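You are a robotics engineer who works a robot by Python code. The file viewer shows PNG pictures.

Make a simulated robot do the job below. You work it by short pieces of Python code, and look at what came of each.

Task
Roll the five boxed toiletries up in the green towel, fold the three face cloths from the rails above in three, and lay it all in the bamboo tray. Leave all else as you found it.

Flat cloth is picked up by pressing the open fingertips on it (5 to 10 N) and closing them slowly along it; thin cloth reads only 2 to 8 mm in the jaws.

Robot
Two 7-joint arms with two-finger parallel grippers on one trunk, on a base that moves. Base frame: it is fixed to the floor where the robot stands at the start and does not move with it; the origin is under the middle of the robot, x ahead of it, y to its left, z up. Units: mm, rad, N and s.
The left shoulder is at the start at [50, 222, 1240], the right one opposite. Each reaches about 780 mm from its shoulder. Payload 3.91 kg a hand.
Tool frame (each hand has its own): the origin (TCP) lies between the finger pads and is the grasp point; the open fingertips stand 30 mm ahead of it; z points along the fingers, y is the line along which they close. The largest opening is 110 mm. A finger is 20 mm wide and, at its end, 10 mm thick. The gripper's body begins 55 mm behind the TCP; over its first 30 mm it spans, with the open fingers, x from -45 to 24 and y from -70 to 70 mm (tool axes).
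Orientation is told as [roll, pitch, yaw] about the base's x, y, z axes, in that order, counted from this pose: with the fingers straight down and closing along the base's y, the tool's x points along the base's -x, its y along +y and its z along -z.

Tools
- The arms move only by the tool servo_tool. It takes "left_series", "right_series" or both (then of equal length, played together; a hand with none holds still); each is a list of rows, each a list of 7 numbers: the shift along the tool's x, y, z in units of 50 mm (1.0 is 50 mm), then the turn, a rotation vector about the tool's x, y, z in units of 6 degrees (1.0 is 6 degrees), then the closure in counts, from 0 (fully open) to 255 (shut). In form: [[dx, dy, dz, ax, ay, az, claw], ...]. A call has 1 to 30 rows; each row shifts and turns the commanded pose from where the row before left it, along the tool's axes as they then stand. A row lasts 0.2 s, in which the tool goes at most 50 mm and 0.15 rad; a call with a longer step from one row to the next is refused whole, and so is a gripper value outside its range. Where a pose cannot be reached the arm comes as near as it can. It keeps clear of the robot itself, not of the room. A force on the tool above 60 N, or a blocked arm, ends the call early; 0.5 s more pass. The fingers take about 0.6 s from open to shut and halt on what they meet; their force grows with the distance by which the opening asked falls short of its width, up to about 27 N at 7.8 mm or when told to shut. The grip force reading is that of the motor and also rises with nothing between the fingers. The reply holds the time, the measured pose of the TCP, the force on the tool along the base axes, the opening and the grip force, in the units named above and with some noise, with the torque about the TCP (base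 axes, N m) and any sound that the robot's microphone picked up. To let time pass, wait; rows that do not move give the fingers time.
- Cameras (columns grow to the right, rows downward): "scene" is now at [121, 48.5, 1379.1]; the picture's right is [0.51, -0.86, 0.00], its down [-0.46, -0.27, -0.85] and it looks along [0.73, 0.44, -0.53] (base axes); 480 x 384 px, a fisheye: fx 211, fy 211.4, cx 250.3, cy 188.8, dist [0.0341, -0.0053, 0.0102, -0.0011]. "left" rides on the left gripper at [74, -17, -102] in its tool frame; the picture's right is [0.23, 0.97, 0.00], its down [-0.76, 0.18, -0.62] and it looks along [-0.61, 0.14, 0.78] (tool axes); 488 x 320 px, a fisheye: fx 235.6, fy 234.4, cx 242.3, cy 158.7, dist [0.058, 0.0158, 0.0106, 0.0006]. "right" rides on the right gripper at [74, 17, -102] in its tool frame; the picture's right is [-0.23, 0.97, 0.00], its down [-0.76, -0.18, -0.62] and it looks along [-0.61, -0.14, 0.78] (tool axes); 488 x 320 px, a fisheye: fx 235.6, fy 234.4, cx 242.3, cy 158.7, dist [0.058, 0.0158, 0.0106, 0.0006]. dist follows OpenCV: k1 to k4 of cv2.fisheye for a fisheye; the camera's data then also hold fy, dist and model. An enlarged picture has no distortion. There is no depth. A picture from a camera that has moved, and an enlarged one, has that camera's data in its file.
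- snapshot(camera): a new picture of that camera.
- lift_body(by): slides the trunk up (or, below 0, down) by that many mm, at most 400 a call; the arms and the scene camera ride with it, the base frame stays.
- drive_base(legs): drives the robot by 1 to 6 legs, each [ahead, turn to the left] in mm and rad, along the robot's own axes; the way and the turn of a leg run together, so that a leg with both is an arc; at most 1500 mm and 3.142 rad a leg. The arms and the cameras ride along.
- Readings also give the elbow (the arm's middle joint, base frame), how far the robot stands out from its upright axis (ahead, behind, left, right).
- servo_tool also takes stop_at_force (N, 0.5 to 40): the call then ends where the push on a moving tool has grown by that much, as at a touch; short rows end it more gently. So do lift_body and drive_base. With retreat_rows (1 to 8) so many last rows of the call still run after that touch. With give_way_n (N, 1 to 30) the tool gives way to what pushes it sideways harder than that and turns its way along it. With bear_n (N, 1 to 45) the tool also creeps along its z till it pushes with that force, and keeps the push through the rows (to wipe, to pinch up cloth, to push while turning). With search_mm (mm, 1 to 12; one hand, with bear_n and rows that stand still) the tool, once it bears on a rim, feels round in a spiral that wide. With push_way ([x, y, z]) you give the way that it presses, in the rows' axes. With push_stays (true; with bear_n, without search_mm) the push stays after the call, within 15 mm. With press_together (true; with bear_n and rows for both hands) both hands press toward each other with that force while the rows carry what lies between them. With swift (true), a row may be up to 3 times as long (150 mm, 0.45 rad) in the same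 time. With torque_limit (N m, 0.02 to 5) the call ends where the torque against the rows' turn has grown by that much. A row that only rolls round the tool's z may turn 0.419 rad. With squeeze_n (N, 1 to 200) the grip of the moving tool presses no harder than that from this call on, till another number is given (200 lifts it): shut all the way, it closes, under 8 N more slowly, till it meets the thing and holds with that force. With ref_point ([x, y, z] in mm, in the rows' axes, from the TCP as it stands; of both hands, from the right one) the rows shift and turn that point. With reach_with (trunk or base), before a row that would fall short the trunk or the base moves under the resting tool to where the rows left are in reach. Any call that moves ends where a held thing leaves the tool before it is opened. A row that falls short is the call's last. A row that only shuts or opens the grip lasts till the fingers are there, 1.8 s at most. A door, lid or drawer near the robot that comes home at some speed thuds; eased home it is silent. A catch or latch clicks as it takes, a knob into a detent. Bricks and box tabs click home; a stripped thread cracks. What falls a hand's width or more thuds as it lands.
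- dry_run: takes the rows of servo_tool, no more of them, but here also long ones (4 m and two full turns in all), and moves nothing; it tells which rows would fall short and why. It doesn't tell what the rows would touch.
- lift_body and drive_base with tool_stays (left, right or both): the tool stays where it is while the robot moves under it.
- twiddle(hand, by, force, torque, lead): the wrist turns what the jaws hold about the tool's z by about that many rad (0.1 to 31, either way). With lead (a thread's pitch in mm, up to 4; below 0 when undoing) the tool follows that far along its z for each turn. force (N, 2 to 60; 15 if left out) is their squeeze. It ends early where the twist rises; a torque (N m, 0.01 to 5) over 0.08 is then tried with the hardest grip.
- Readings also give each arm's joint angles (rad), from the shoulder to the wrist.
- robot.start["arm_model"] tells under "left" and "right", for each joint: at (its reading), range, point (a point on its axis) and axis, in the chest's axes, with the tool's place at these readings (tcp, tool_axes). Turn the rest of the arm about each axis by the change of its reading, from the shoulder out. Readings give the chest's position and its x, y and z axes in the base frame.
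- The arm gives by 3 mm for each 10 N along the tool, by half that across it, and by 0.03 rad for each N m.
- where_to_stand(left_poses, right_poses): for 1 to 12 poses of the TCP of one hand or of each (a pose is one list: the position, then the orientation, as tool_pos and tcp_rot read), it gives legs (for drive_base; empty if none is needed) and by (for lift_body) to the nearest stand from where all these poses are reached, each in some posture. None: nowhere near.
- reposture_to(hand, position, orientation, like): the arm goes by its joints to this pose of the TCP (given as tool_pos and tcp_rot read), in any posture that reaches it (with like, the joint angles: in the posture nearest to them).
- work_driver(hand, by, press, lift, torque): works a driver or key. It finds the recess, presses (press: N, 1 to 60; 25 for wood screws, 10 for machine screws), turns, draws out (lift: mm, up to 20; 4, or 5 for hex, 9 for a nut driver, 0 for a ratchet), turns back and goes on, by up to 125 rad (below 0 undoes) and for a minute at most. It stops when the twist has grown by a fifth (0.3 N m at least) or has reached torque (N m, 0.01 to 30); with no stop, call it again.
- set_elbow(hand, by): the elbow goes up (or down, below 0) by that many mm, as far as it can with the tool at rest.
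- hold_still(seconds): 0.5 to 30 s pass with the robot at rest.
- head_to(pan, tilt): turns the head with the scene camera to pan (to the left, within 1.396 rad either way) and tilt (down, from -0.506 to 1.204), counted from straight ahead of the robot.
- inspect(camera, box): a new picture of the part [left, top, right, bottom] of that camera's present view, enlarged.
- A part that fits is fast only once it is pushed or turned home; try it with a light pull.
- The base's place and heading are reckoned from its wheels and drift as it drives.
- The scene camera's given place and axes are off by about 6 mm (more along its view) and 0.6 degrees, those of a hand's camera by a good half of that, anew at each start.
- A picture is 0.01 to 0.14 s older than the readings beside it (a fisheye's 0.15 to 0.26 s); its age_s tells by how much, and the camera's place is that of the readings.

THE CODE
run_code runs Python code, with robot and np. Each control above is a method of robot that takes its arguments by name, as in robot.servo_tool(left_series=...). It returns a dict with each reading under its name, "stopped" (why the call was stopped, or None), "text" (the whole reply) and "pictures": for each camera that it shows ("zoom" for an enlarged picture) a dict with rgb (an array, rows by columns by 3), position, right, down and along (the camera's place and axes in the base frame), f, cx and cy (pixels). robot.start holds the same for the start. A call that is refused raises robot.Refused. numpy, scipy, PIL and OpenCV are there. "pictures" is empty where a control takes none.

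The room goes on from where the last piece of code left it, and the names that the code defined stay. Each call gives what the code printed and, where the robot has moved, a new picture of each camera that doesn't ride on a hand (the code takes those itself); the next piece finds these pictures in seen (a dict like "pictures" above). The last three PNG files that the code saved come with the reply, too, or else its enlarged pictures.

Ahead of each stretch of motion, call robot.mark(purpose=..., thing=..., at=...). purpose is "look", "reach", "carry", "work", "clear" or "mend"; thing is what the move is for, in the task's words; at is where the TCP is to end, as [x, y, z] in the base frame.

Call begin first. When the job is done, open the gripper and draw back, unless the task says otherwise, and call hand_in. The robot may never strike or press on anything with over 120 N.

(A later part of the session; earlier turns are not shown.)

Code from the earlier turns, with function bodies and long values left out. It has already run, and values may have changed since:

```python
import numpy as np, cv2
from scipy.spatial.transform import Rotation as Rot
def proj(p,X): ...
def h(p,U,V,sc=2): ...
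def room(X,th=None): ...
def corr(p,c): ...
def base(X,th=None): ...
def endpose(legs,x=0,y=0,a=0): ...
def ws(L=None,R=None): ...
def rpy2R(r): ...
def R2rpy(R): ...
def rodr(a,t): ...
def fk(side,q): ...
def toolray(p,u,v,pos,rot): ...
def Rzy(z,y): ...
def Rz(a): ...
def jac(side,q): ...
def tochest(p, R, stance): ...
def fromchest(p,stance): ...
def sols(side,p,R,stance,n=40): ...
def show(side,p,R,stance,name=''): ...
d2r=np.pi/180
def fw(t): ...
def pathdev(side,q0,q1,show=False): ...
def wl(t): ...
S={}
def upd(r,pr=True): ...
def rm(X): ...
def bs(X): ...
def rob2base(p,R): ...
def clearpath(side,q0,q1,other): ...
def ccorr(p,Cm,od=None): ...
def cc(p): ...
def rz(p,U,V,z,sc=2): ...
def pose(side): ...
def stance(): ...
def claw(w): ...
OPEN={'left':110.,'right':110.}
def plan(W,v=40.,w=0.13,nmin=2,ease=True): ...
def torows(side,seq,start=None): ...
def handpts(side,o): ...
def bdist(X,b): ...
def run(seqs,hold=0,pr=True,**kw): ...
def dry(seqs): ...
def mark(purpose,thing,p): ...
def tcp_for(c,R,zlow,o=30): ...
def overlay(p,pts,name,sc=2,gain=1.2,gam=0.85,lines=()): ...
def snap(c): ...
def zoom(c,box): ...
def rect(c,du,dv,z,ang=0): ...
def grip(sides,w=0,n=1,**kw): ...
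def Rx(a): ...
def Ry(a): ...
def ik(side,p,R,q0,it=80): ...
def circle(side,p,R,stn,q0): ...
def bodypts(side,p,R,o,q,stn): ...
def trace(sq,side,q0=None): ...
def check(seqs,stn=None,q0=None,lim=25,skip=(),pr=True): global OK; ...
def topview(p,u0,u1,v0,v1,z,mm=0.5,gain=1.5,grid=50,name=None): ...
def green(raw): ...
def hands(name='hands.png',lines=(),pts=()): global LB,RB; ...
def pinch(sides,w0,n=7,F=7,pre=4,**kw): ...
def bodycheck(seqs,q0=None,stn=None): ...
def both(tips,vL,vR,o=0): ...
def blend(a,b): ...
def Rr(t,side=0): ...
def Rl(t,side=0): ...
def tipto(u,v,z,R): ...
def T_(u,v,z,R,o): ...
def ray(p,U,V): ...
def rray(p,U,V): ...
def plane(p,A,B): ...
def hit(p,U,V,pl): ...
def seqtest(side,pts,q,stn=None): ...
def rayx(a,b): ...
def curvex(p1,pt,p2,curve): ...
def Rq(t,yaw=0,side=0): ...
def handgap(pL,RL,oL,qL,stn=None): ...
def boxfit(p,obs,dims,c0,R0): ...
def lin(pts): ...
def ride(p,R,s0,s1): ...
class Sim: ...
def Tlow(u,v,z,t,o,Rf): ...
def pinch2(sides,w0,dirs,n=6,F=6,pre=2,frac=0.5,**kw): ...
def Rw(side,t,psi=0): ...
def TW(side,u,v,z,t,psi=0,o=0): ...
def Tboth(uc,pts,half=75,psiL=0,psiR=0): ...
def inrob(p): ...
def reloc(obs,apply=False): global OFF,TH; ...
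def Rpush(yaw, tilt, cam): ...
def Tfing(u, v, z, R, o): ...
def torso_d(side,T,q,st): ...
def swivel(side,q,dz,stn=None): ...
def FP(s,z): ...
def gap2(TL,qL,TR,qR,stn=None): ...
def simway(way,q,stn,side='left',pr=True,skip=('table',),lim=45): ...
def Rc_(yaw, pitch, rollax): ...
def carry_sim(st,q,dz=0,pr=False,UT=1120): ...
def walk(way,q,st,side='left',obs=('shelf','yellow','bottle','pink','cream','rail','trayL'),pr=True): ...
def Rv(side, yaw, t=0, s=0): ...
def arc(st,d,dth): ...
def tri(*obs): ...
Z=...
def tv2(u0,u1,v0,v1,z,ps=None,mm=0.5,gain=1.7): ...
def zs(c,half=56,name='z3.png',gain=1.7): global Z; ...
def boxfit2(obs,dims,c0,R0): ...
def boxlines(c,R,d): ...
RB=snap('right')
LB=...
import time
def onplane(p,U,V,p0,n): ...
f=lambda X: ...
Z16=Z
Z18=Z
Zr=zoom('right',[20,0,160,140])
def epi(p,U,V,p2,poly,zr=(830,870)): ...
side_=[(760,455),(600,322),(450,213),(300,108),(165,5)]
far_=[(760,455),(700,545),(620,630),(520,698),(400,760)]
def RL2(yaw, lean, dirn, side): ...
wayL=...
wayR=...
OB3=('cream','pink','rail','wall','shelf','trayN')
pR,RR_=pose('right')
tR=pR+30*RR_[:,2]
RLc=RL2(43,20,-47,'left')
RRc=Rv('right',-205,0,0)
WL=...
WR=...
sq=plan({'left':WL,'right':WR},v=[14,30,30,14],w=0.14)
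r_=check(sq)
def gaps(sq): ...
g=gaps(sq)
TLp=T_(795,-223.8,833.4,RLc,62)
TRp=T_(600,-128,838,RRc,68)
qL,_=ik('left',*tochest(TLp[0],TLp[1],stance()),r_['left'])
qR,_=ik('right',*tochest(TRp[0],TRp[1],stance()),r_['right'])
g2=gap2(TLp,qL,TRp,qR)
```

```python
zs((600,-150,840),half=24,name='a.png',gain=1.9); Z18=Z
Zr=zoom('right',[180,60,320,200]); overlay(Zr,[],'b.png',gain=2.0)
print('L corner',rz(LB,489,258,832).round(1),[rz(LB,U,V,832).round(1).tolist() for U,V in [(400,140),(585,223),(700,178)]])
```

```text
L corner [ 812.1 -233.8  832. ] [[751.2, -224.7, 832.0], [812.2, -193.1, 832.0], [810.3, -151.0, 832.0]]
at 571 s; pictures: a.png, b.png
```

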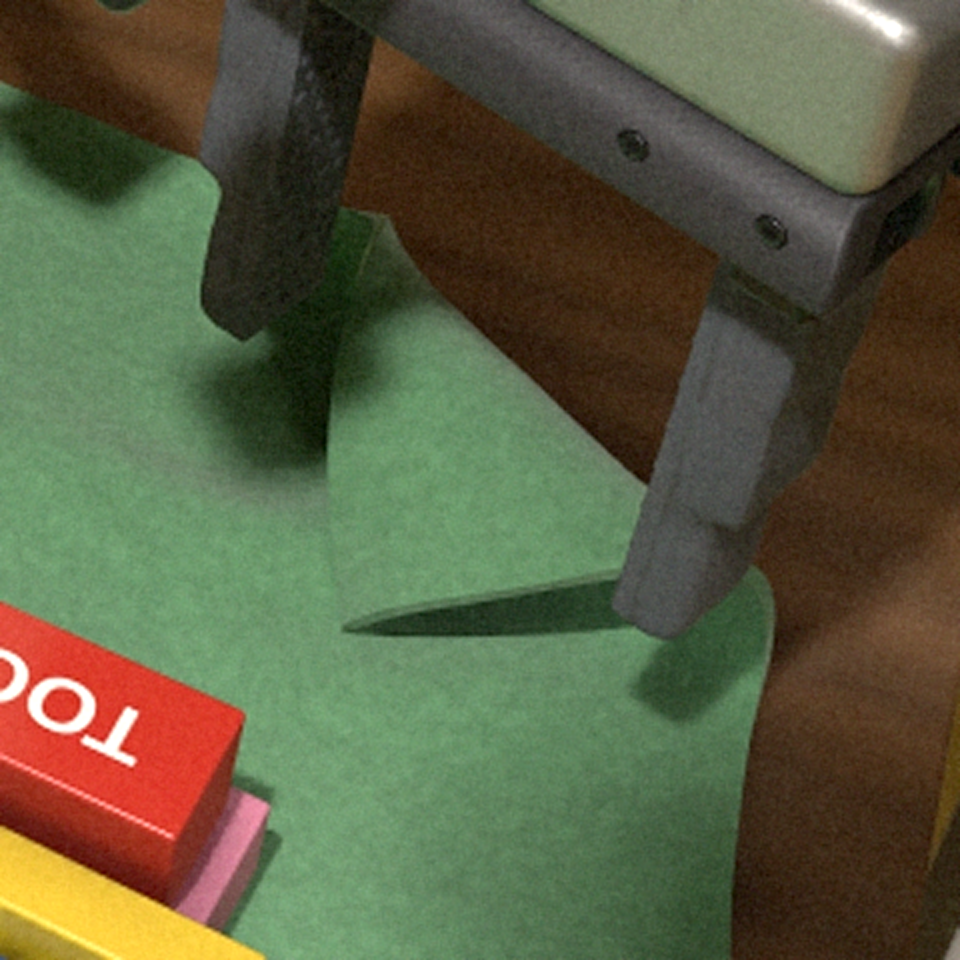

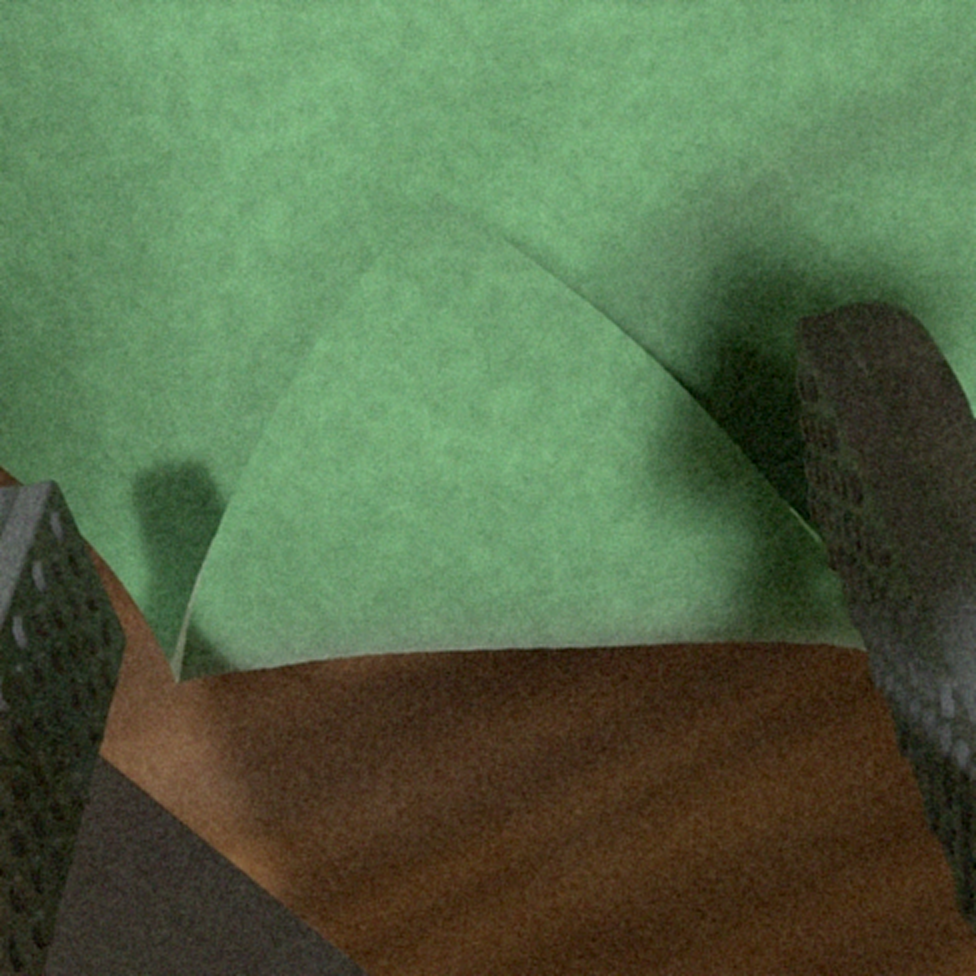

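```python
side_=[(440,195),(370,270),(300,365),(235,490),(195,590)]; far_=[(440,195),(500,235),(600,310),(690,390),(820,535)]
print([epi(Z18,U,V,Zr,side_) for U,V in [(345,628),(420,610),(500,592),(600,574)]])
print([epi(Z18,U,V,Zr,far_) for U,V in [(333,560),(327,480),(332,390),(350,310)]])
pL,RL_=pose('left'); f=lambda X:(RL_.T@(X-pL)).round(1).tolist()
print('corner in hand',f(rz(LB,489,258,832)),'tips',f(onplane(LB,390,209,pL+30*RL_[:,2],RL_[:,2])),f(onplane(LB,597,254,pL+30*RL_[:,2],RL_[:,2])))
```

```text
[([609.9, -118.2, 832.8], np.float64(0.6)), ([599.5, -117.6, 843.2], np.float64(1.4)), ([588.8, -119.2, 851.2], np.float64(0.7)), ([575.5, -124.5, 856.5], np.float64(1.7))]
[([615.0, -129.8, 834.2], np.float64(0.1)), ([619.6, -138.9, 842.0], np.float64(0.6)), ([623.3, -153.1, 847.8], np.float64(1.5)), ([624.8, -169.2, 850.8], np.float64(1.9))]
corner in hand [-17.2, 4.3, 55.5] tips [8.5, -33.0, 30.0] [7.4, 34.7, 30.0]
at 571 s; pictures: none, as the robot has not moved
```

```python
RRc=Rv('right',-210,0,0)
TLp=(pL+RL_@np.array([-3,3.5,17.0]),RL_,62); TRp=T_(601.5,-132,837.5,RRc,71)
sq=plan({'left':[(pL+RL_@np.array([-2,2.5,6.0]),RL_,63),TLp],'right':[T_(601.3,-131.5,860,RRc,72),TRp]},v=10); r_=check(sq); g=gaps(sq); print(g)
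if OK and g[0]>12:
    run(sq)
    w0=62; n=6
    rows=[[0,0,0,0,0,0,claw(w0)]]*3+[[0,0,0,0,0,0,claw(w)] for w in np.linspace(w0,0,n+1)[1:]]+[[0,0,0,0,0,0,255]]*2
    r=robot.servo_tool(left_series=rows,bear_n=4,squeeze_n=200); OPEN['left']=0; upd(r)
    r=robot.servo_tool(right_series=[[0,0,0,0,0,0,claw(w)] for w in (52,34,16,0,0,0)],squeeze_n=200); OPEN['right']=0; upd(r)
    time.sleep(0.3); zs((690,-150,840),half=60,name='z3.png',gain=1.8); hands()
```

```text
left rows 6 ikerr 0.0 margin 0.3 J 2 q [1.28, -0.11, -1.2, 0.39, 0.79, -1.25, 1.02] elbow [ 789.  116. 1086.]
     {('tip', 'table'): (1.6, 5), ('wrist', 'cream'): (23.3, 5)}
right rows 6 ikerr 0.0001 margin 0.48 J 6 q [1.31, 0.28, -1.51, 1.18, 1.35, -1.47, 1.69] elbow [ 346.   -2. 1091.]
     {('tip', 'table'): (7.5, 5)}
(22, 'cam', 'bar')
t=572.7 stopped=None base=[182.7, 619.5, -0.689] chest z=1163.9
left: p=[ 793.28 -215.47  863.  ] z=[0.24, -0.25, -0.94] y=[0.73, 0.68, -0.0] F=[0.51 0.37 1.7 ] open=61.3 gf=0.0 elbow=[ 784.  115. 1088.]
     q=[1.28, -0.12, -1.19, 0.35, 0.79, -1.24, 1.01]
right: p=[ 601.61 -131.24  867.5 ] z=[-0.0, 0.0, -1.0] y=[0.86, -0.51, -0.0] F=[-0.07  0.42  0.8 ] open=71.0 gf=0.0 elbow=[ 346.   -2. 1090.]
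     q=[1.31, 0.28, -1.5, 1.18, 1.34, -1.48, 1.7]
  | left joints allow a turn about the tool's z of: [4.014, -1.92] | right joints allow a turn about the tool's z of: [1.396, -4.712] | stops so far: 2
   err {'left': [0.0, -0.6, -0.2], 'right': [0.1, 0.8, 0.0]}
t=576.3 stopped=None base=[182.7, 619.5, -0.689] chest z=1163.9
left: p=[ 793.15 -216.85  860.5 ] z=[0.23, -0.26, -0.94] y=[0.74, 0.68, -0.0] F=[0.43 0.43 4.3 ] open=3.0 gf=27.1 elbow=[ 776.  114. 1090.]
     q=[1.29, -0.15, -1.18, 0.3, 0.79, -1.21, 0.98]
right: p=[ 601.6 -131.6  867.5] z=[-0.0, 0.0, -1.0] y=[0.86, -0.51, -0.0] F=[0.36 1.71 0.  ] open=71.0 gf=0.0 elbow=[ 346.   -2. 1090.]
     q=[1.31, 0.28, -1.5, 1.18, 1.34, -1.48, 1.7]
  | left joints allow a turn about the tool's z of: [4.014, -2.094] | stops so far: 2
t=578.5 stopped=None base=[182.7, 619.5, -0.689] chest z=1163.9
left: p=[ 793.15 -216.85  860.5 ] z=[0.23, -0.26, -0.94] y=[0.74, 0.68, -0.0] F=[0.09 0.3  4.6 ] open=3.0 gf=26.9 elbow=[ 776.  114. 1090.]
     q=[1.29, -0.15, -1.18, 0.3, 0.79, -1.21, 0.98]
right: p=[ 601.36 -131.42  867.4 ] z=[-0.0, 0.0, -1.0] y=[0.86, -0.51, -0.0] F=[ 0.97  1.02 -0.2 ] open=0.0 gf=20.9 elbow=[ 346.   -2. 1090.]
     q=[1.31, 0.28, -1.5, 1.19, 1.34, -1.48, 1.7]
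  | right joints allow a turn about the tool's z of: [1.396, -4.712] | stops so far: 2
at 579 s; pictures: scene, z3.png, hands.png
```

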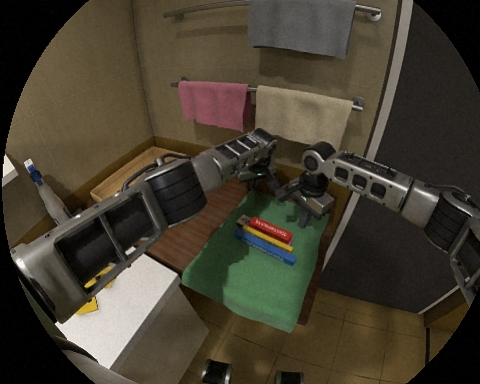

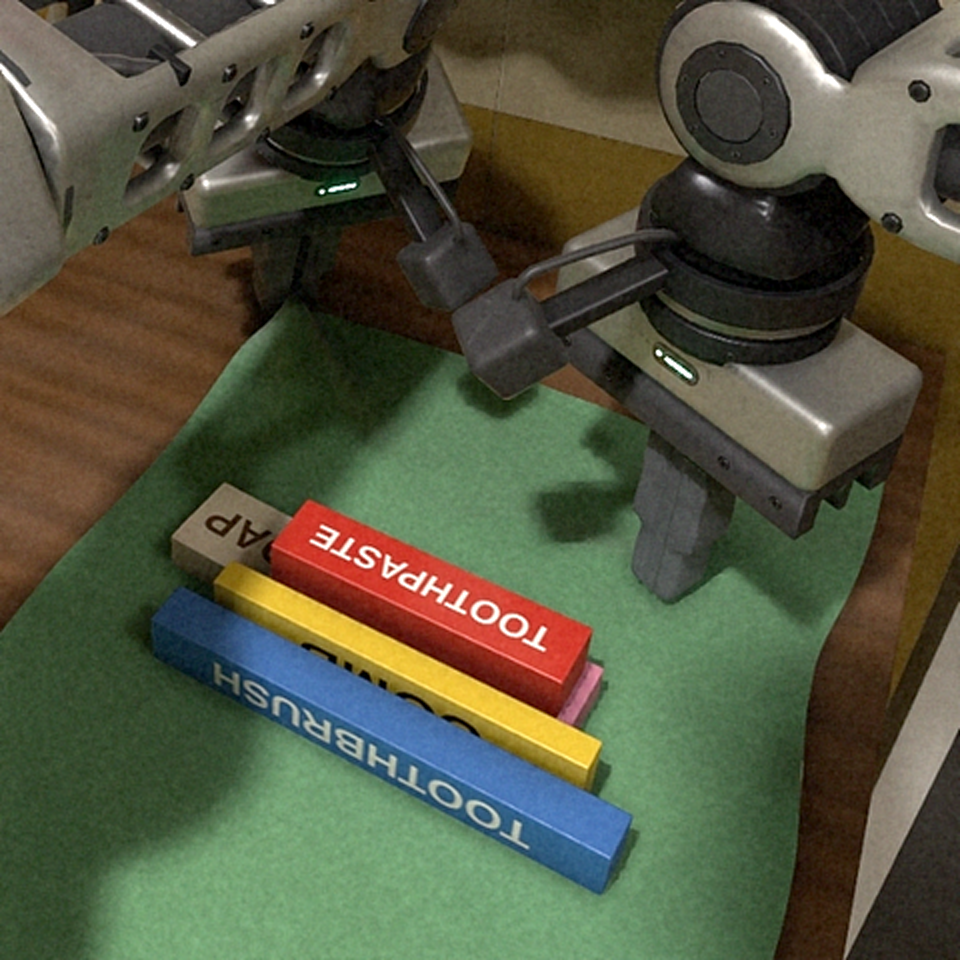

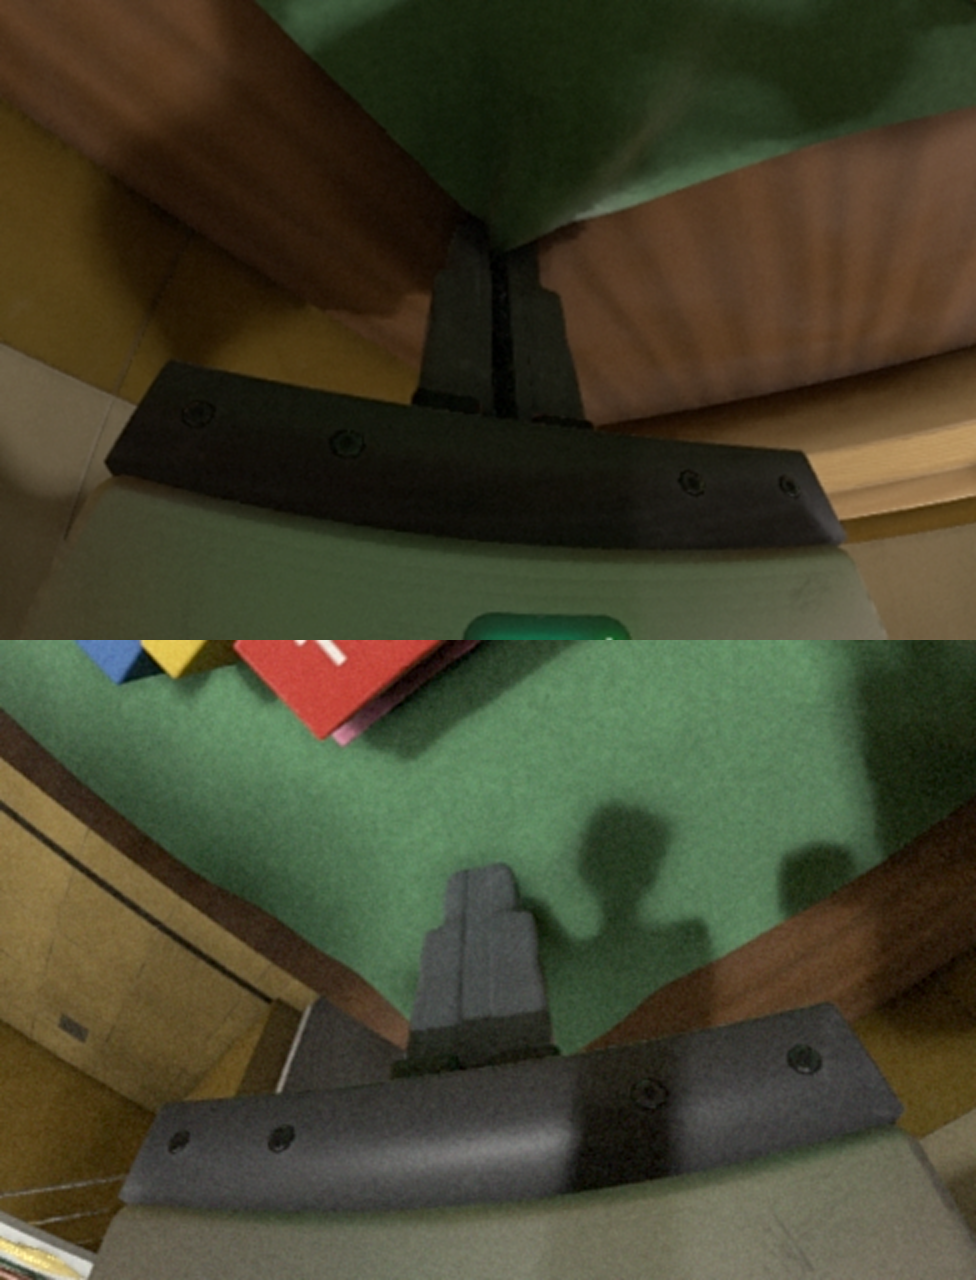

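```python
e1=np.array([rz(RB,U,V,832) for U,V in [(100,160),(250,265),(355,333),(405,378)]]); e2=np.array([rz(RB,U,V,832) for U,V in [(900,215),(760,300),(660,350),(585,408)]]); print(e1.round(1),e2.round(1))
RRc=RL2(-227,20,-137,'right')
cR=np.array([534,-224.]); b=np.array([np.cos(43*d2r),np.sin(43*d2r)]); tc=cR+b*15.5
W=[T_(596,-138,858,Rv('right',-212,0,0),15),T_(566,-182,866,RL2(-222,13,-137,'right'),50),T_(tc[0]+4,tc[1]+4,851,RRc,64)]
sq=plan({'right':W},v=[14,22,16]); r_=check(sq)
if OK:
    mark('mend','green towel',tipto(tc[0],tc[1],833.4,RRc)); run(sq,hold=1)
    time.sleep(0.3); zs((600,-170,840),half=50,name='z3.png',gain=1.8); hands()
```

```text
[[ 533.3  -12.2  832. ]
 [ 537.1  -78.6  832. ]
 [ 540.2 -125.5  832. ]
 [ 535.6 -154.7  832. ]] [[ 731.3 -227.1  832. ]
 [ 665.4 -221.8  832. ]
 [ 621.2 -215.1  832. ]
 [ 578.3 -222.1  832. ]]
right rows 8 ikerr 0.0 margin 0.46 J 6 q [1.38, 0.22, -1.62, 1.01, 1.13, -1.52, 1.93] elbow [ 365.   -4. 1108.]
     {('tip', 'table'): (14.2, 0), ('bar', 'cream'): (24.8, 5)}
t=580.8 stopped=None base=[182.7, 619.5, -0.689] chest z=1164.2
left: p=[ 793.15 -216.85  860.5 ] z=[0.23, -0.26, -0.94] y=[0.74, 0.68, -0.0] F=[0.01 0.36 4.4 ] open=3.0 gf=26.7 elbow=[ 776.  114. 1090.]
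     q=[1.29, -0.15, -1.18, 0.29, 0.79, -1.21, 0.98]
right: p=[ 556.91 -203.02  879.6 ] z=[-0.25, -0.23, -0.94] y=[0.68, -0.73, 0.0] F=[ 2.19 -0.21 -1.4 ] open=65.1 gf=0.0 elbow=[ 366.   -6. 1110.]
     q=[1.39, 0.22, -1.62, 1.01, 1.14, -1.51, 1.93]
  | right joints allow a turn about the tool's z of: [1.047, -4.887] | stops so far: 2
   err {'right': [0.1, -0.6, 0.4]}
at 581 s; pictures: scene, z3.png, hands.png
```

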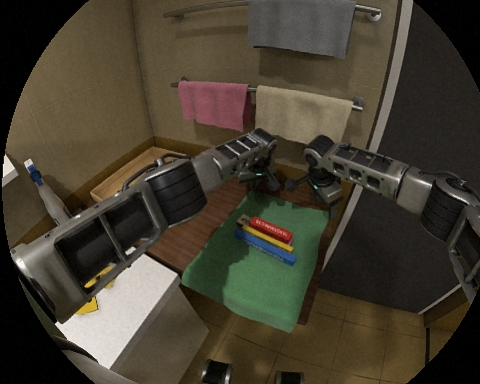

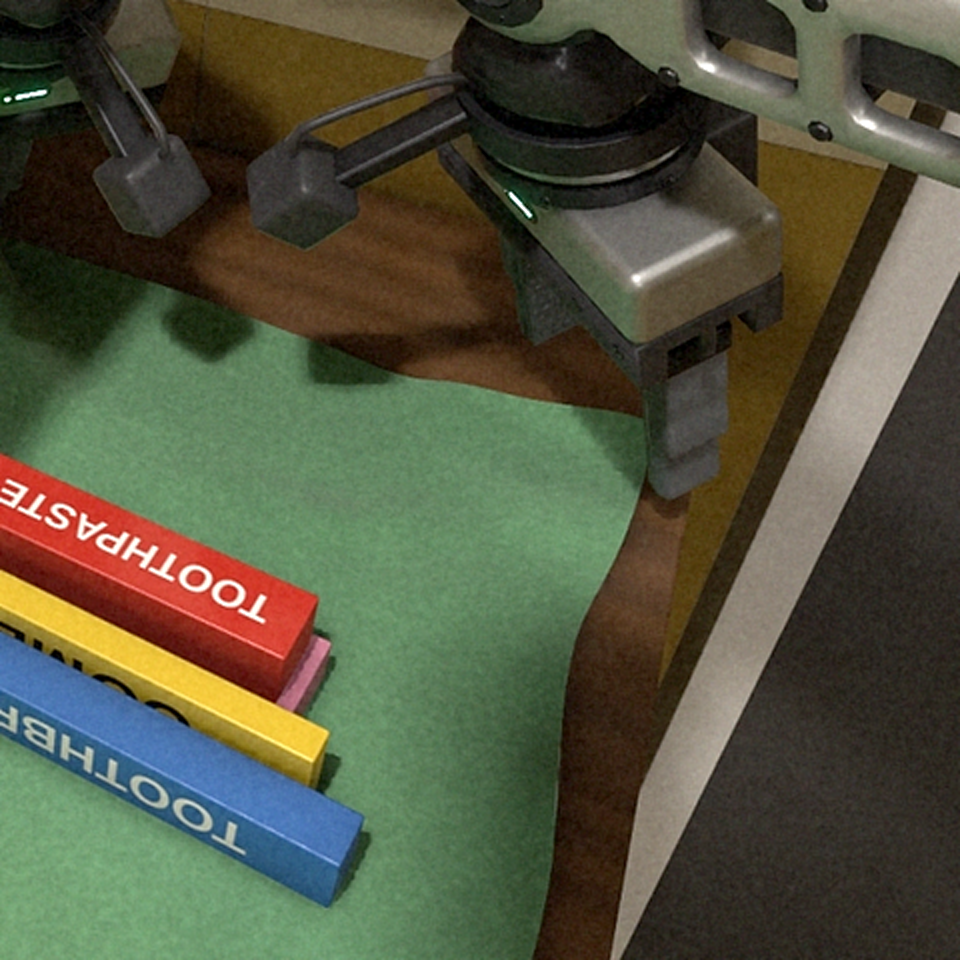

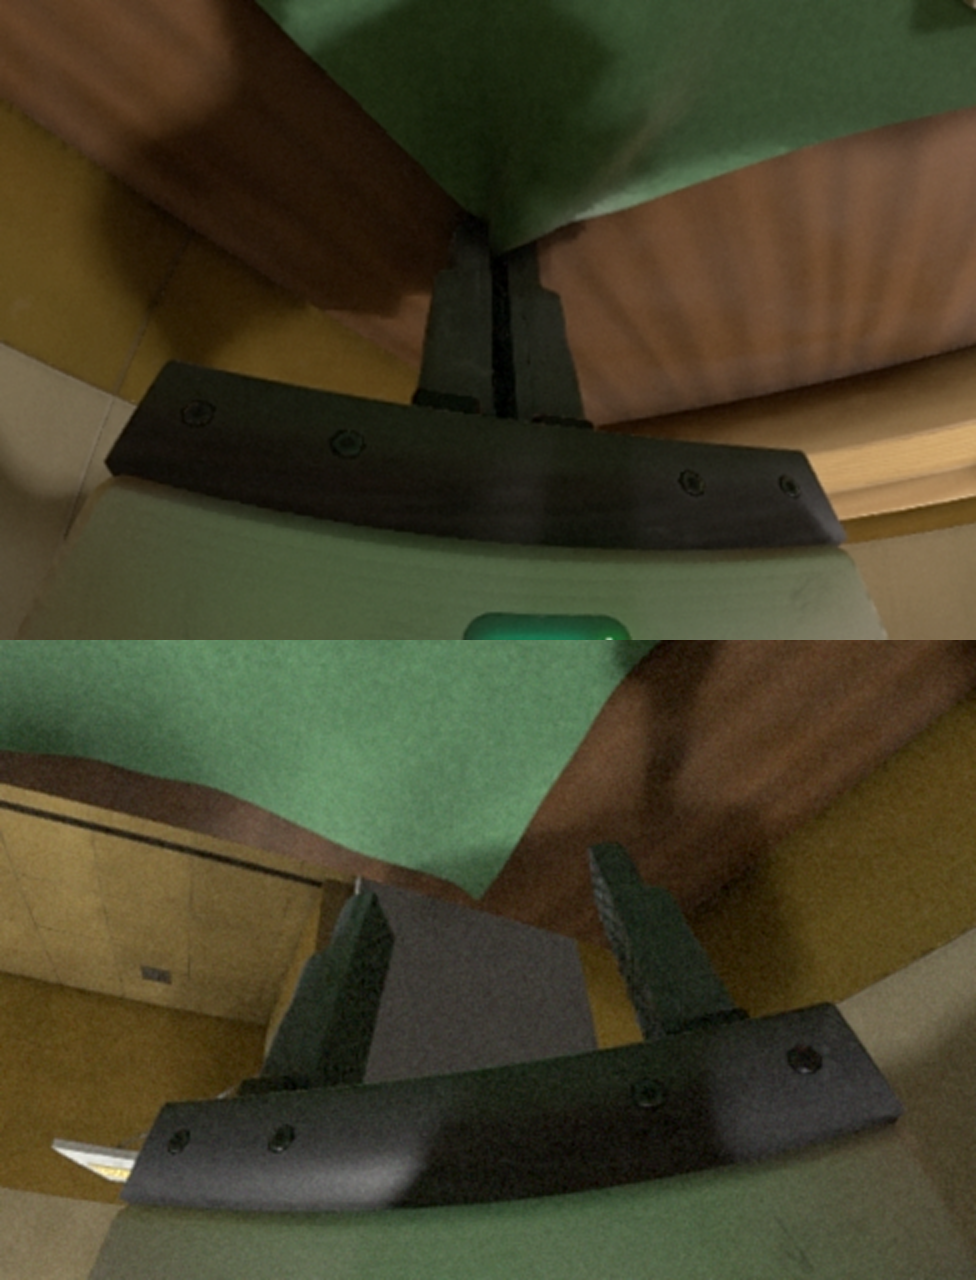

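```python
pR,RR_=pose('right'); f=lambda X:(RR_.T@(X-pR)).round(1).tolist()
for nm,l,z in [('corner',[(481,260)],832),('side',[(440,240),(360,213),(300,183),(220,150)],832),('far',[(505,220),(540,162),(580,100),(610,55)],832),('table edge',[(575,299),(470,270),(360,238),(200,191)],830)]:
    print(nm,[rz(RB,U,V,z).round(1).tolist() for U,V in l],[f(rz(RB,U,V,z)) for U,V in l])
print('tips',f(onplane(RB,372,254,pR+30*RR_[:,2],RR_[:,2])),f(onplane(RB,589,208,pR+30*RR_[:,2],RR_[:,2])))
```

```text
corner [[527.2, -224.9, 832.0]] [[-18.3, -4.3, 57.2]]
side [[531.0, -205.4, 832.0], [532.3, -174.3, 832.0], [537.6, -151.8, 832.0], [541.7, -124.9, 832.0]] [[-3.2, -16.0, 51.7], [17.6, -37.9, 44.2], [35.7, -50.7, 37.6], [55.7, -67.6, 30.4]]
far [[550.3, -221.4, 832.0], [577.7, -217.2, 832.0], [602.2, -213.9, 832.0], [617.9, -212.0, 832.0]] [[-0.2, 8.8, 50.7], [21.4, 24.4, 42.9], [40.3, 38.8, 36.1], [52.3, 48.1, 31.8]]
table edge [[519.4, -279.7, 830.0], [517.8, -225.5, 830.0], [518.0, -179.0, 830.0], [519.6, -119.8, 830.0]] [[-58.2, 30.4, 73.8], [-24.5, -10.4, 61.5], [5.5, -44.3, 50.7], [44.5, -86.4, 36.5]]
tips [8.3, -33.9, 30.0] [8.6, 36.0, 30.0]
at 581 s; pictures: none, as the robot has not moved
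```

```python
sq=plan({'right':[(pR+RR_@np.array([-2,-5,7.0]),RR_,58),(pR+RR_@np.array([-2.5,-7.3,18.0]),RR_,54)]},v=10); check(sq); print(sq['right'][-1][0])
if OK:
    run(sq,pr=False)
    w0=54; n=6
    rows=[[0,0,0,0,0,0,claw(w0)]]*3+[[0,0,0,0,0,0,claw(w)] for w in np.linspace(w0,0,n+1)[1:]]+[[0,0,0,0,0,0,255]]*2
    r=robot.servo_tool(right_series=rows,bear_n=4); OPEN['right']=0; upd(r)
    time.sleep(0.3); zs((670,-150,840),half=66,name='z3.png',gain=1.8); hands()
```

```text
right rows 4 ikerr 0.0001 margin 0.5 J 6 q [1.36, 0.25, -1.63, 1.02, 1.12, -1.48, 1.93] elbow [ 357.   -4. 1102.]
     {('tip', 'table'): (1.8, 3)}
[ 545.77 -203.47  863.5 ]
t=590.2 stopped=None base=[182.7, 619.5, -0.689] chest z=1164.2
left: p=[ 793.27 -216.69  860.5 ] z=[0.23, -0.26, -0.94] y=[0.74, 0.68, -0.0] F=[ 0.14 -0.84  3.5 ] open=3.0 gf=27.0 elbow=[ 776.  114. 1090.]
     q=[1.29, -0.15, -1.18, 0.29, 0.79, -1.21, 0.98]
right: p=[ 545.74 -203.54  862.3 ] z=[-0.25, -0.24, -0.94] y=[0.69, -0.73, 0.0] F=[0.65 1.26 5.4 ] open=2.7 gf=7.6 elbow=[ 357.   -4. 1100.]
     q=[1.35, 0.25, -1.62, 1.03, 1.1, -1.48, 1.93]
  | right joints allow a turn about the tool's z of: [1.745, -4.887] | stops so far: 2
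at 590 s; pictures: scene, z3.png, hands.png
```

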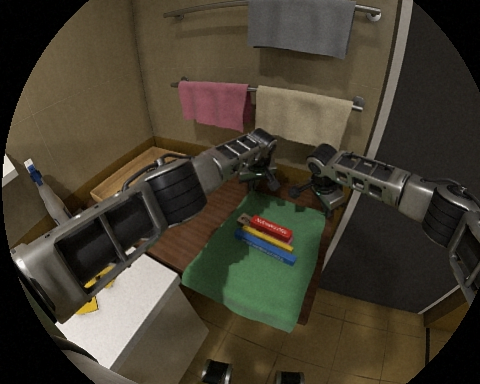

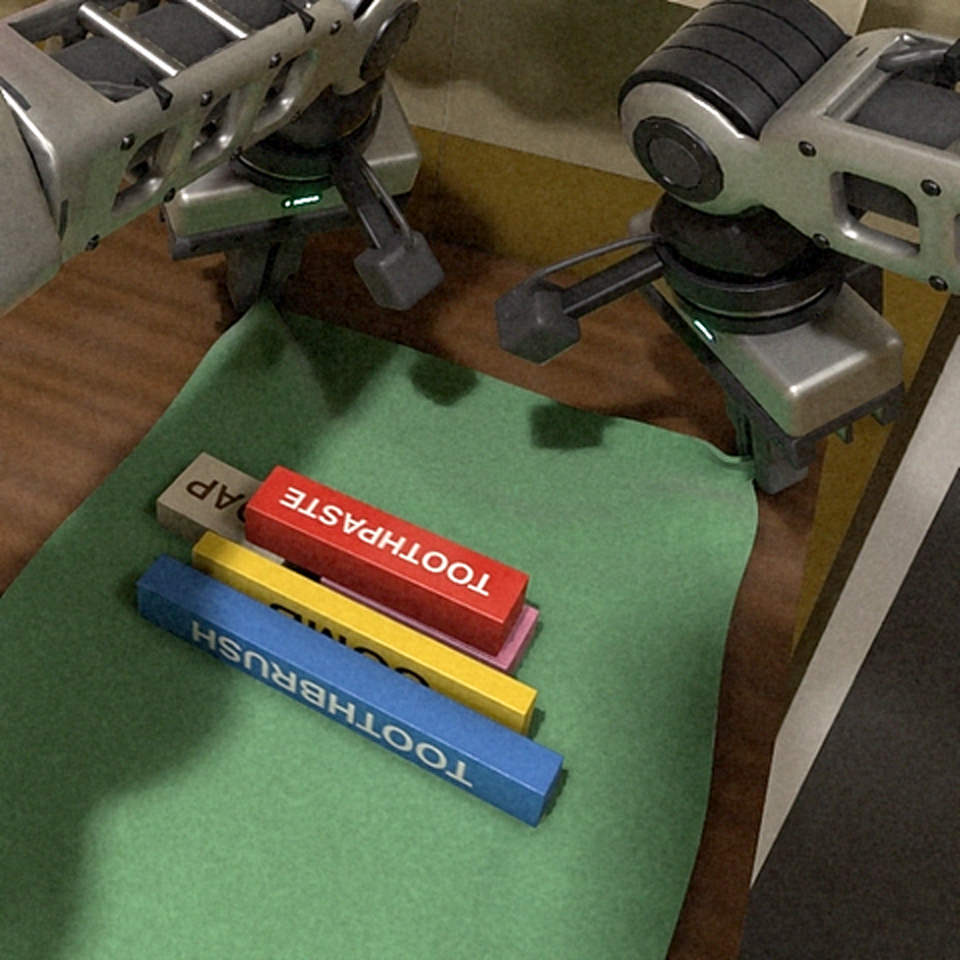

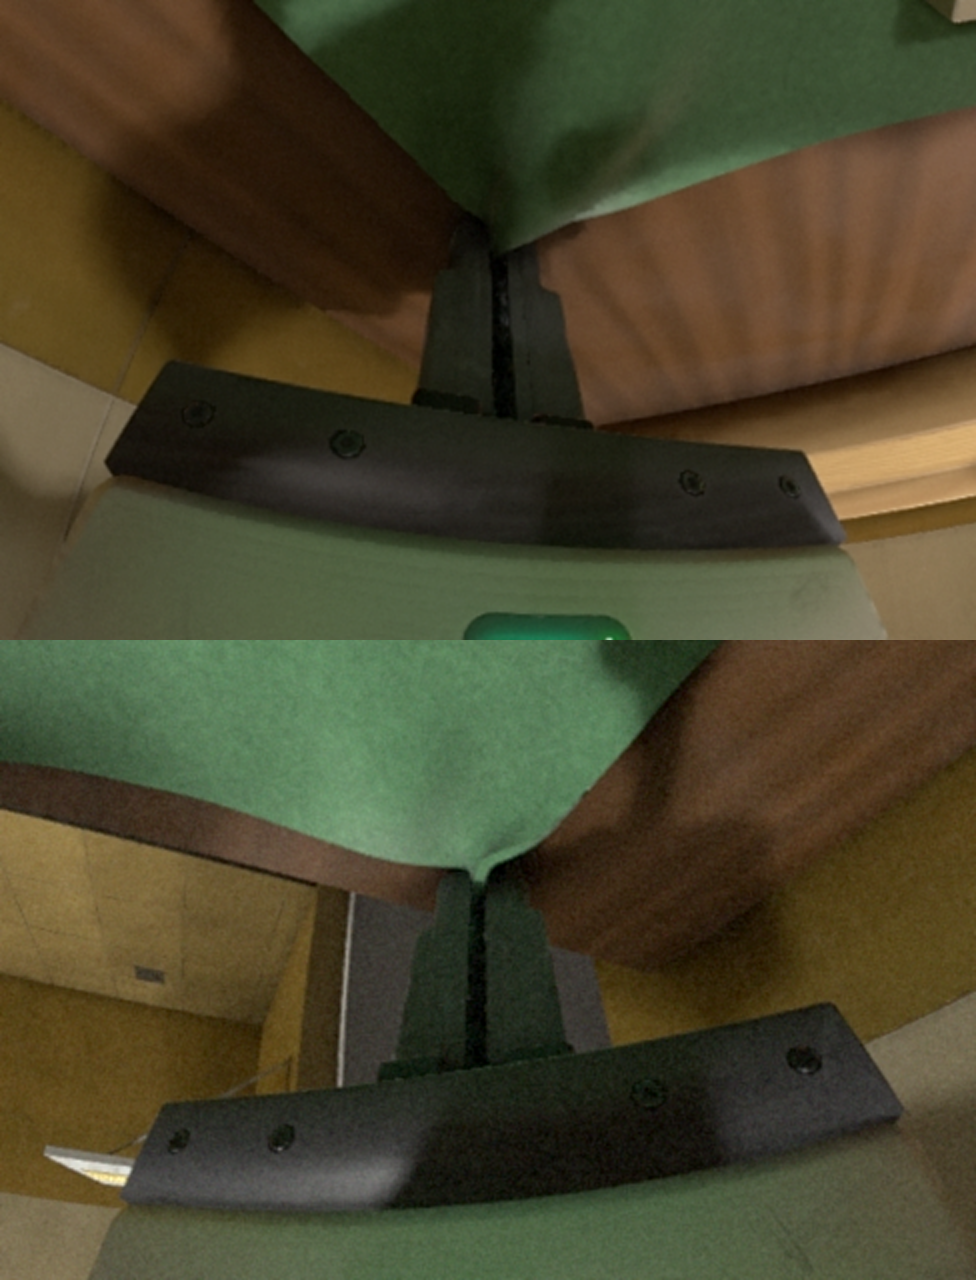

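```python
Z19=Z
zs((680,-50,845),half=38,name='z3.png',gain=1.9); Z20=Z
```

```text
at 590 s; pictures: z3.png
```

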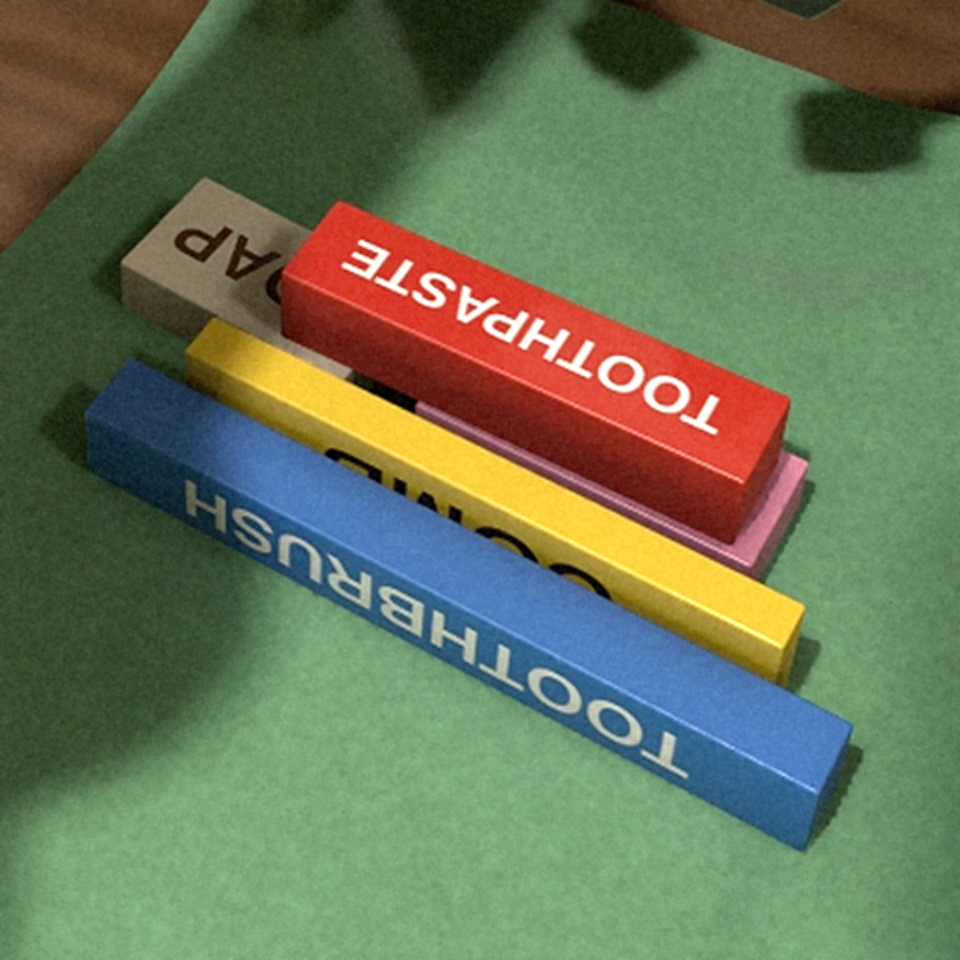

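```python
def cmp_(nm,a,b,z): print(nm,rz(Z16,*a,z).round(1),rz(Z20,*b,z).round(1))
cmp_('brush -u far',(715,600),(852,722),854); cmp_('brush +u near',(213,397),(86,410),854)
cmp_('comb -u far',(684,523),(805,607),861.5); cmp_('comb +u far',(295,336),(213,318),861.5)
cmp_('paste -u far',(674,413),(790,397),864.5); cmp_('paste +u near',(337,325),(282,270),864.5)
cmp_('cap -u far',(686,453),(808,462),846.5); cmp_('soap +u far',(288,260),(206,178),845); cmp_('soap +u near',(231,316),(122,260),845)
```

```text
brush -u far [588.8 -16.8 854. ] [588.8 -17.  854. ]
brush +u near [759.  -20.8 854. ] [759.5 -21.7 854. ]
comb -u far [603.9 -33.4 861.5] [603.6 -33.2 861.5]
comb +u far [742.8 -49.9 861.5] [742.7 -50.8 861.5]
paste -u far [617.5 -69.9 864.5] [620.2 -80.6 864.5]
paste +u near [730.8 -57.9 864.5] [733.6 -67.6 864.5]
cap -u far [611.  -70.3 846.5] [613.4 -80.  846.5]
soap +u far [766.9 -93.8 845. ] [ 769.5 -102.5  845. ]
soap +u near [773.5 -61.1 845. ] [776.  -70.3 845. ]
at 590 s; pictures: none, as the robot has not moved
```

```python
pL,RL_=pose('left'); pR,RR_=pose('right'); tL=pL+30*RL_[:,2]; tR=pR+30*RR_[:,2]; print(tL,tR)
WL=[T_(tL[0],tL[1]-3,841,RL2(43,22,-52,'left'),0),T_(tL[0]+1,tL[1]-45,842,RL2(40,30,-70,'left'),0)]
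WR=[T_(tR[0],tR[1]-3,842,RL2(-227,21,-132,'right'),0),T_(tR[0]+4,tR[1]-46,843,RL2(-224,26,-113,'right'),0)]
sq=plan({'left':WL,'right':WR},v=[7,8]); r_=check(sq); g=gaps(sq); print(g)
if OK and g[0]>15:
    mark('work','green towel',WL[-1][0]); run(sq,hold=1)
    time.sleep(0.3); zs((670,-60,840),half=85,name='z3.png',gain=1.8)
```

```text
[ 800.25 -224.4   832.36] [ 538.27 -210.77  834.16]
left rows 8 ikerr 0.0001 margin 0.29 J 4 q [1.27, -0.11, -1.17, 0.33, 0.77, -0.97, 0.96] elbow [ 788.  117. 1085.]
     {('tip', 'table'): (2.6, 0), ('wrist', 'cream'): (24.0, 7), ('flange', 'cream'): (22.9, 7), ('neck', 'cream'): (22.4, 7)}
right rows 8 ikerr 0.0001 margin 0.52 J 6 q [1.36, 0.27, -1.64, 1.01, 1.0, -1.32, 1.9] elbow [ 351.   -4. 1103.]
     {('tip', 'table'): (4.1, 0), ('flange', 'cream'): (20.3, 7), ('neck', 'cream'): (20.9, 7), ('wrist', 'cream'): (22.0, 7)}
(34, 'cam', 'cam')
t=593.0 stopped=None base=[182.7, 619.5, -0.689] chest z=1164.1
left: p=[ 797.49 -255.77  866.2 ] z=[0.17, -0.47, -0.87] y=[0.78, 0.61, -0.17] F=[ 0.56  0.95 -0.6 ] open=3.0 gf=27.0 elbow=[ 783.  116. 1086.]
     q=[1.27, -0.13, -1.15, 0.29, 0.76, -0.96, 0.95]
right: p=[ 547.17 -245.17  867.1 ] z=[-0.17, -0.4, -0.9] y=[0.73, -0.66, 0.16] F=[ 1.29  1.29 -2.  ] open=2.7 gf=7.6 elbow=[ 350.   -4. 1099.]
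     q=[1.35, 0.27, -1.62, 1.01, 0.99, -1.32, 1.89]
  | left joints allow a turn about the tool's z of: [3.84, -2.094] | right joints allow a turn about the tool's z of: [1.222, -4.887] | stops so far: 2
   err {'left': [1.4, -0.5, -1.8], 'right': [-0.2, -0.5, -2.9]}
at 593 s; pictures: scene, z3.png
```

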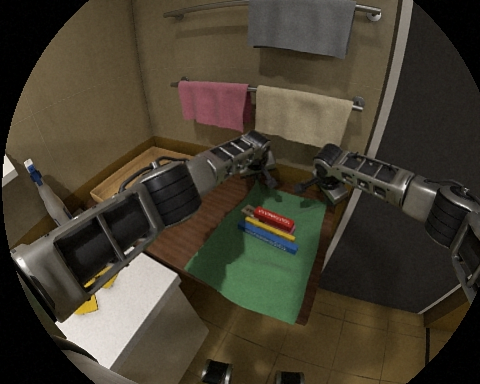

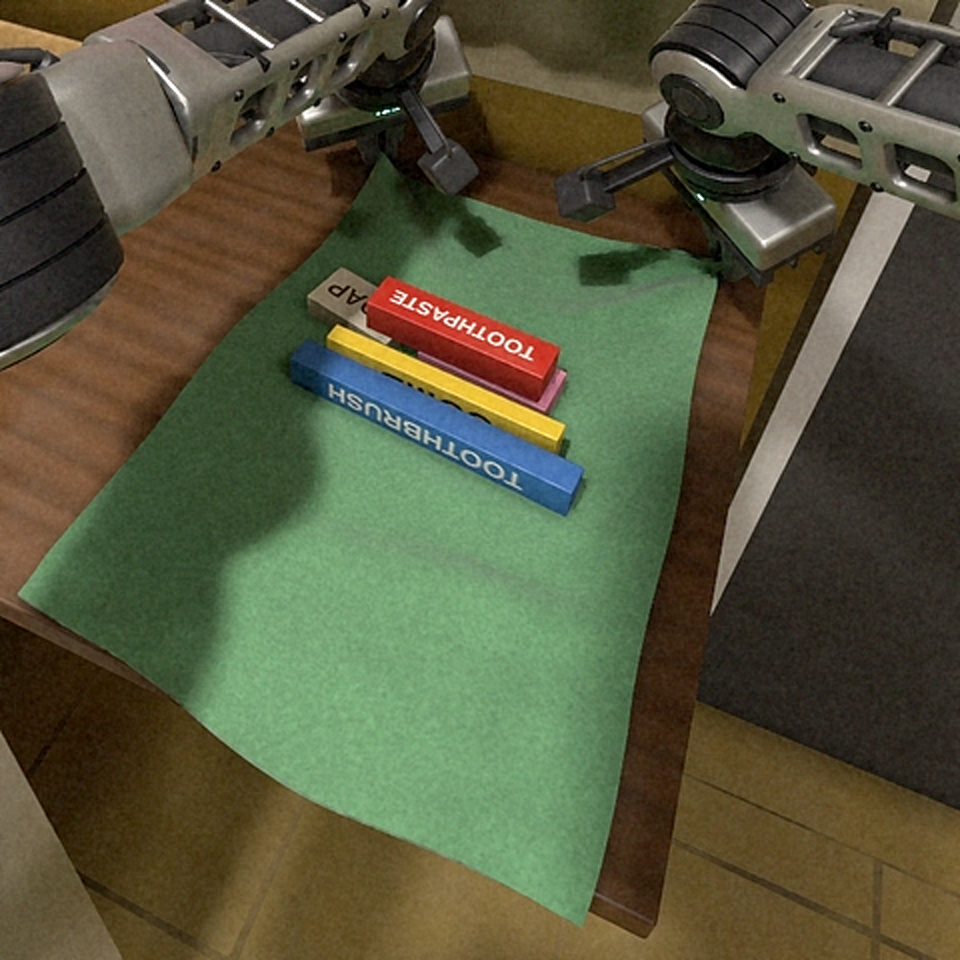

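```python
Z21=Z
print('near edge',[rz(Z21,U,V,832).round(1).tolist() for U,V in [(19,595),(160,690),(300,795),(450,858),(583,926)]])
print('brush near top',rz(Z21,291,355,854).round(1),rz(Z21,572,491,854).round(1),'cap far',rz(Z21,567,372,846.5).round(1),'soap far',rz(Z21,341,267,845).round(1))
pL,RL_=pose('left'); pR,RR_=pose('right'); tL=pL+30*RL_[:,2]; tR=pR+30*RR_[:,2]; print(tL,tR)
```

```text
near edge [[824.8, 118.5, 832.0], [738.5, 128.1, 832.0], [662.3, 139.9, 832.0], [597.7, 135.2, 832.0], [543.9, 135.2, 832.0]]
brush near top [765.  -54.6 854. ] [595.4 -34.3 854. ] cap far [ 618.2 -115.4  846.5] soap far [ 773.1 -140.7  845. ]
[ 802.73 -269.78  840.19] [ 542.17 -257.16  840.06]
at 593 s; pictures: none, as the robot has not moved
```

```python
WL=[T_(802.5,-273,846,RL2(40,31,-71,'left'),0),T_(801,-230,884,RL2(30,26,-78,'left'),0),T_(799,-182,922,RL2(15,17,-85,'left'),0),T_(797,-140,935,RL2(0,8,-90,'left'),0),
    T_(795,-100,928,RL2(-15,2,-90,'left'),0),T_(793,-73,901,RL2(-28,0,-90,'left'),0),T_(792,-63,872,RL2(-38,0,-90,'left'),0),T_(791,-58,849,RL2(-43,0,-90,'left'),0)]
WR=[T_(543,-266,846,RL2(-224,28,-112,'right'),0),T_(546,-221,884,RL2(-212,23,-104,'right'),0),T_(549,-171,923,RL2(-197,15,-96,'right'),0),T_(552,-127,937,RL2(-181,7,-90,'right'),0),
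    T_(555,-84,930,RL2(-166,2,-90,'right'),0),T_(558,-53,902,RL2(-152,0,-90,'right'),0),T_(560,-39,872,RL2(-142,0,-90,'right'),0),T_(561,-32,849,RL2(-137,0,-90,'right'),0)]
sq=plan({'left':WL,'right':WR},v=[7,16,17,17,16,14,12,9],w=0.11); r_=check(sq); g=gaps(sq); print(g)
if OK and g[0]>12:
    mark('work','green towel',WL[-1][0]); run(sq,hold=1)
    time.sleep(0.3); zs((670,-50,840),half=70,name='z3.png',gain=1.8); hands()
```

```text
left rows 24 ikerr 0.0001 margin 0.25 J 6 q [1.15, 0.47, -1.24, 1.42, 1.18, -1.63, -0.14] elbow [ 941.  188. 1058.]
     {('tip', 'table'): (5.1, 0), ('flange', 'cream'): (16.6, 2), ('neck', 'cream'): (21.1, 0), ('wrist', 'cream'): (22.4, 0), ('bar', 'cream'): (11.9, 4), ('box', 'cream'): (16.5, 4)}
right rows 24 ikerr 0.0 margin 0.42 J 6 q [1.36, 0.52, -1.62, 1.76, 1.36, -1.46, 0.78] elbow [ 277.   -0. 1106.]
     {('tip', 'table'): (5.7, 0), ('flange', 'cream'): (13.8, 2), ('neck', 'cream'): (17.5, 1), ('wrist', 'cream'): (18.9, 0), ('bar', 'cream'): (11.0, 4), ('box', 'cream'): (21.3, 4)}
(53, 'cam', 'cam')
t=598.2 stopped=None base=[182.7, 619.5, -0.689] chest z=1164.0
left: p=[790.36 -58.13 879.  ] z=[-0.01, -0.0, -1.0] y=[0.73, -0.69, -0.0] F=[-2.56 -0.14  1.5 ] open=2.7 gf=27.0 elbow=[ 941.  189. 1057.]
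     q=[1.15, 0.46, -1.23, 1.41, 1.18, -1.64, -0.15]
right: p=[562.47 -32.56 879.  ] z=[0.0, -0.0, -1.0] y=[0.73, 0.68, -0.0] F=[ 4.82 -1.34  0.5 ] open=2.4 gf=7.4 elbow=[ 277.   -0. 1105.]
     q=[1.35, 0.52, -1.62, 1.76, 1.35, -1.46, 0.78]
  | left joints allow a turn about the tool's z of: [2.793, -3.491] | right joints allow a turn about the tool's z of: [2.269, -3.665] | stops so far: 2
   err {'left': [-0.6, -0.1, 0.0], 'right': [1.5, -0.6, 0.0]}
at 598 s; pictures: scene, z3.png, hands.png
```

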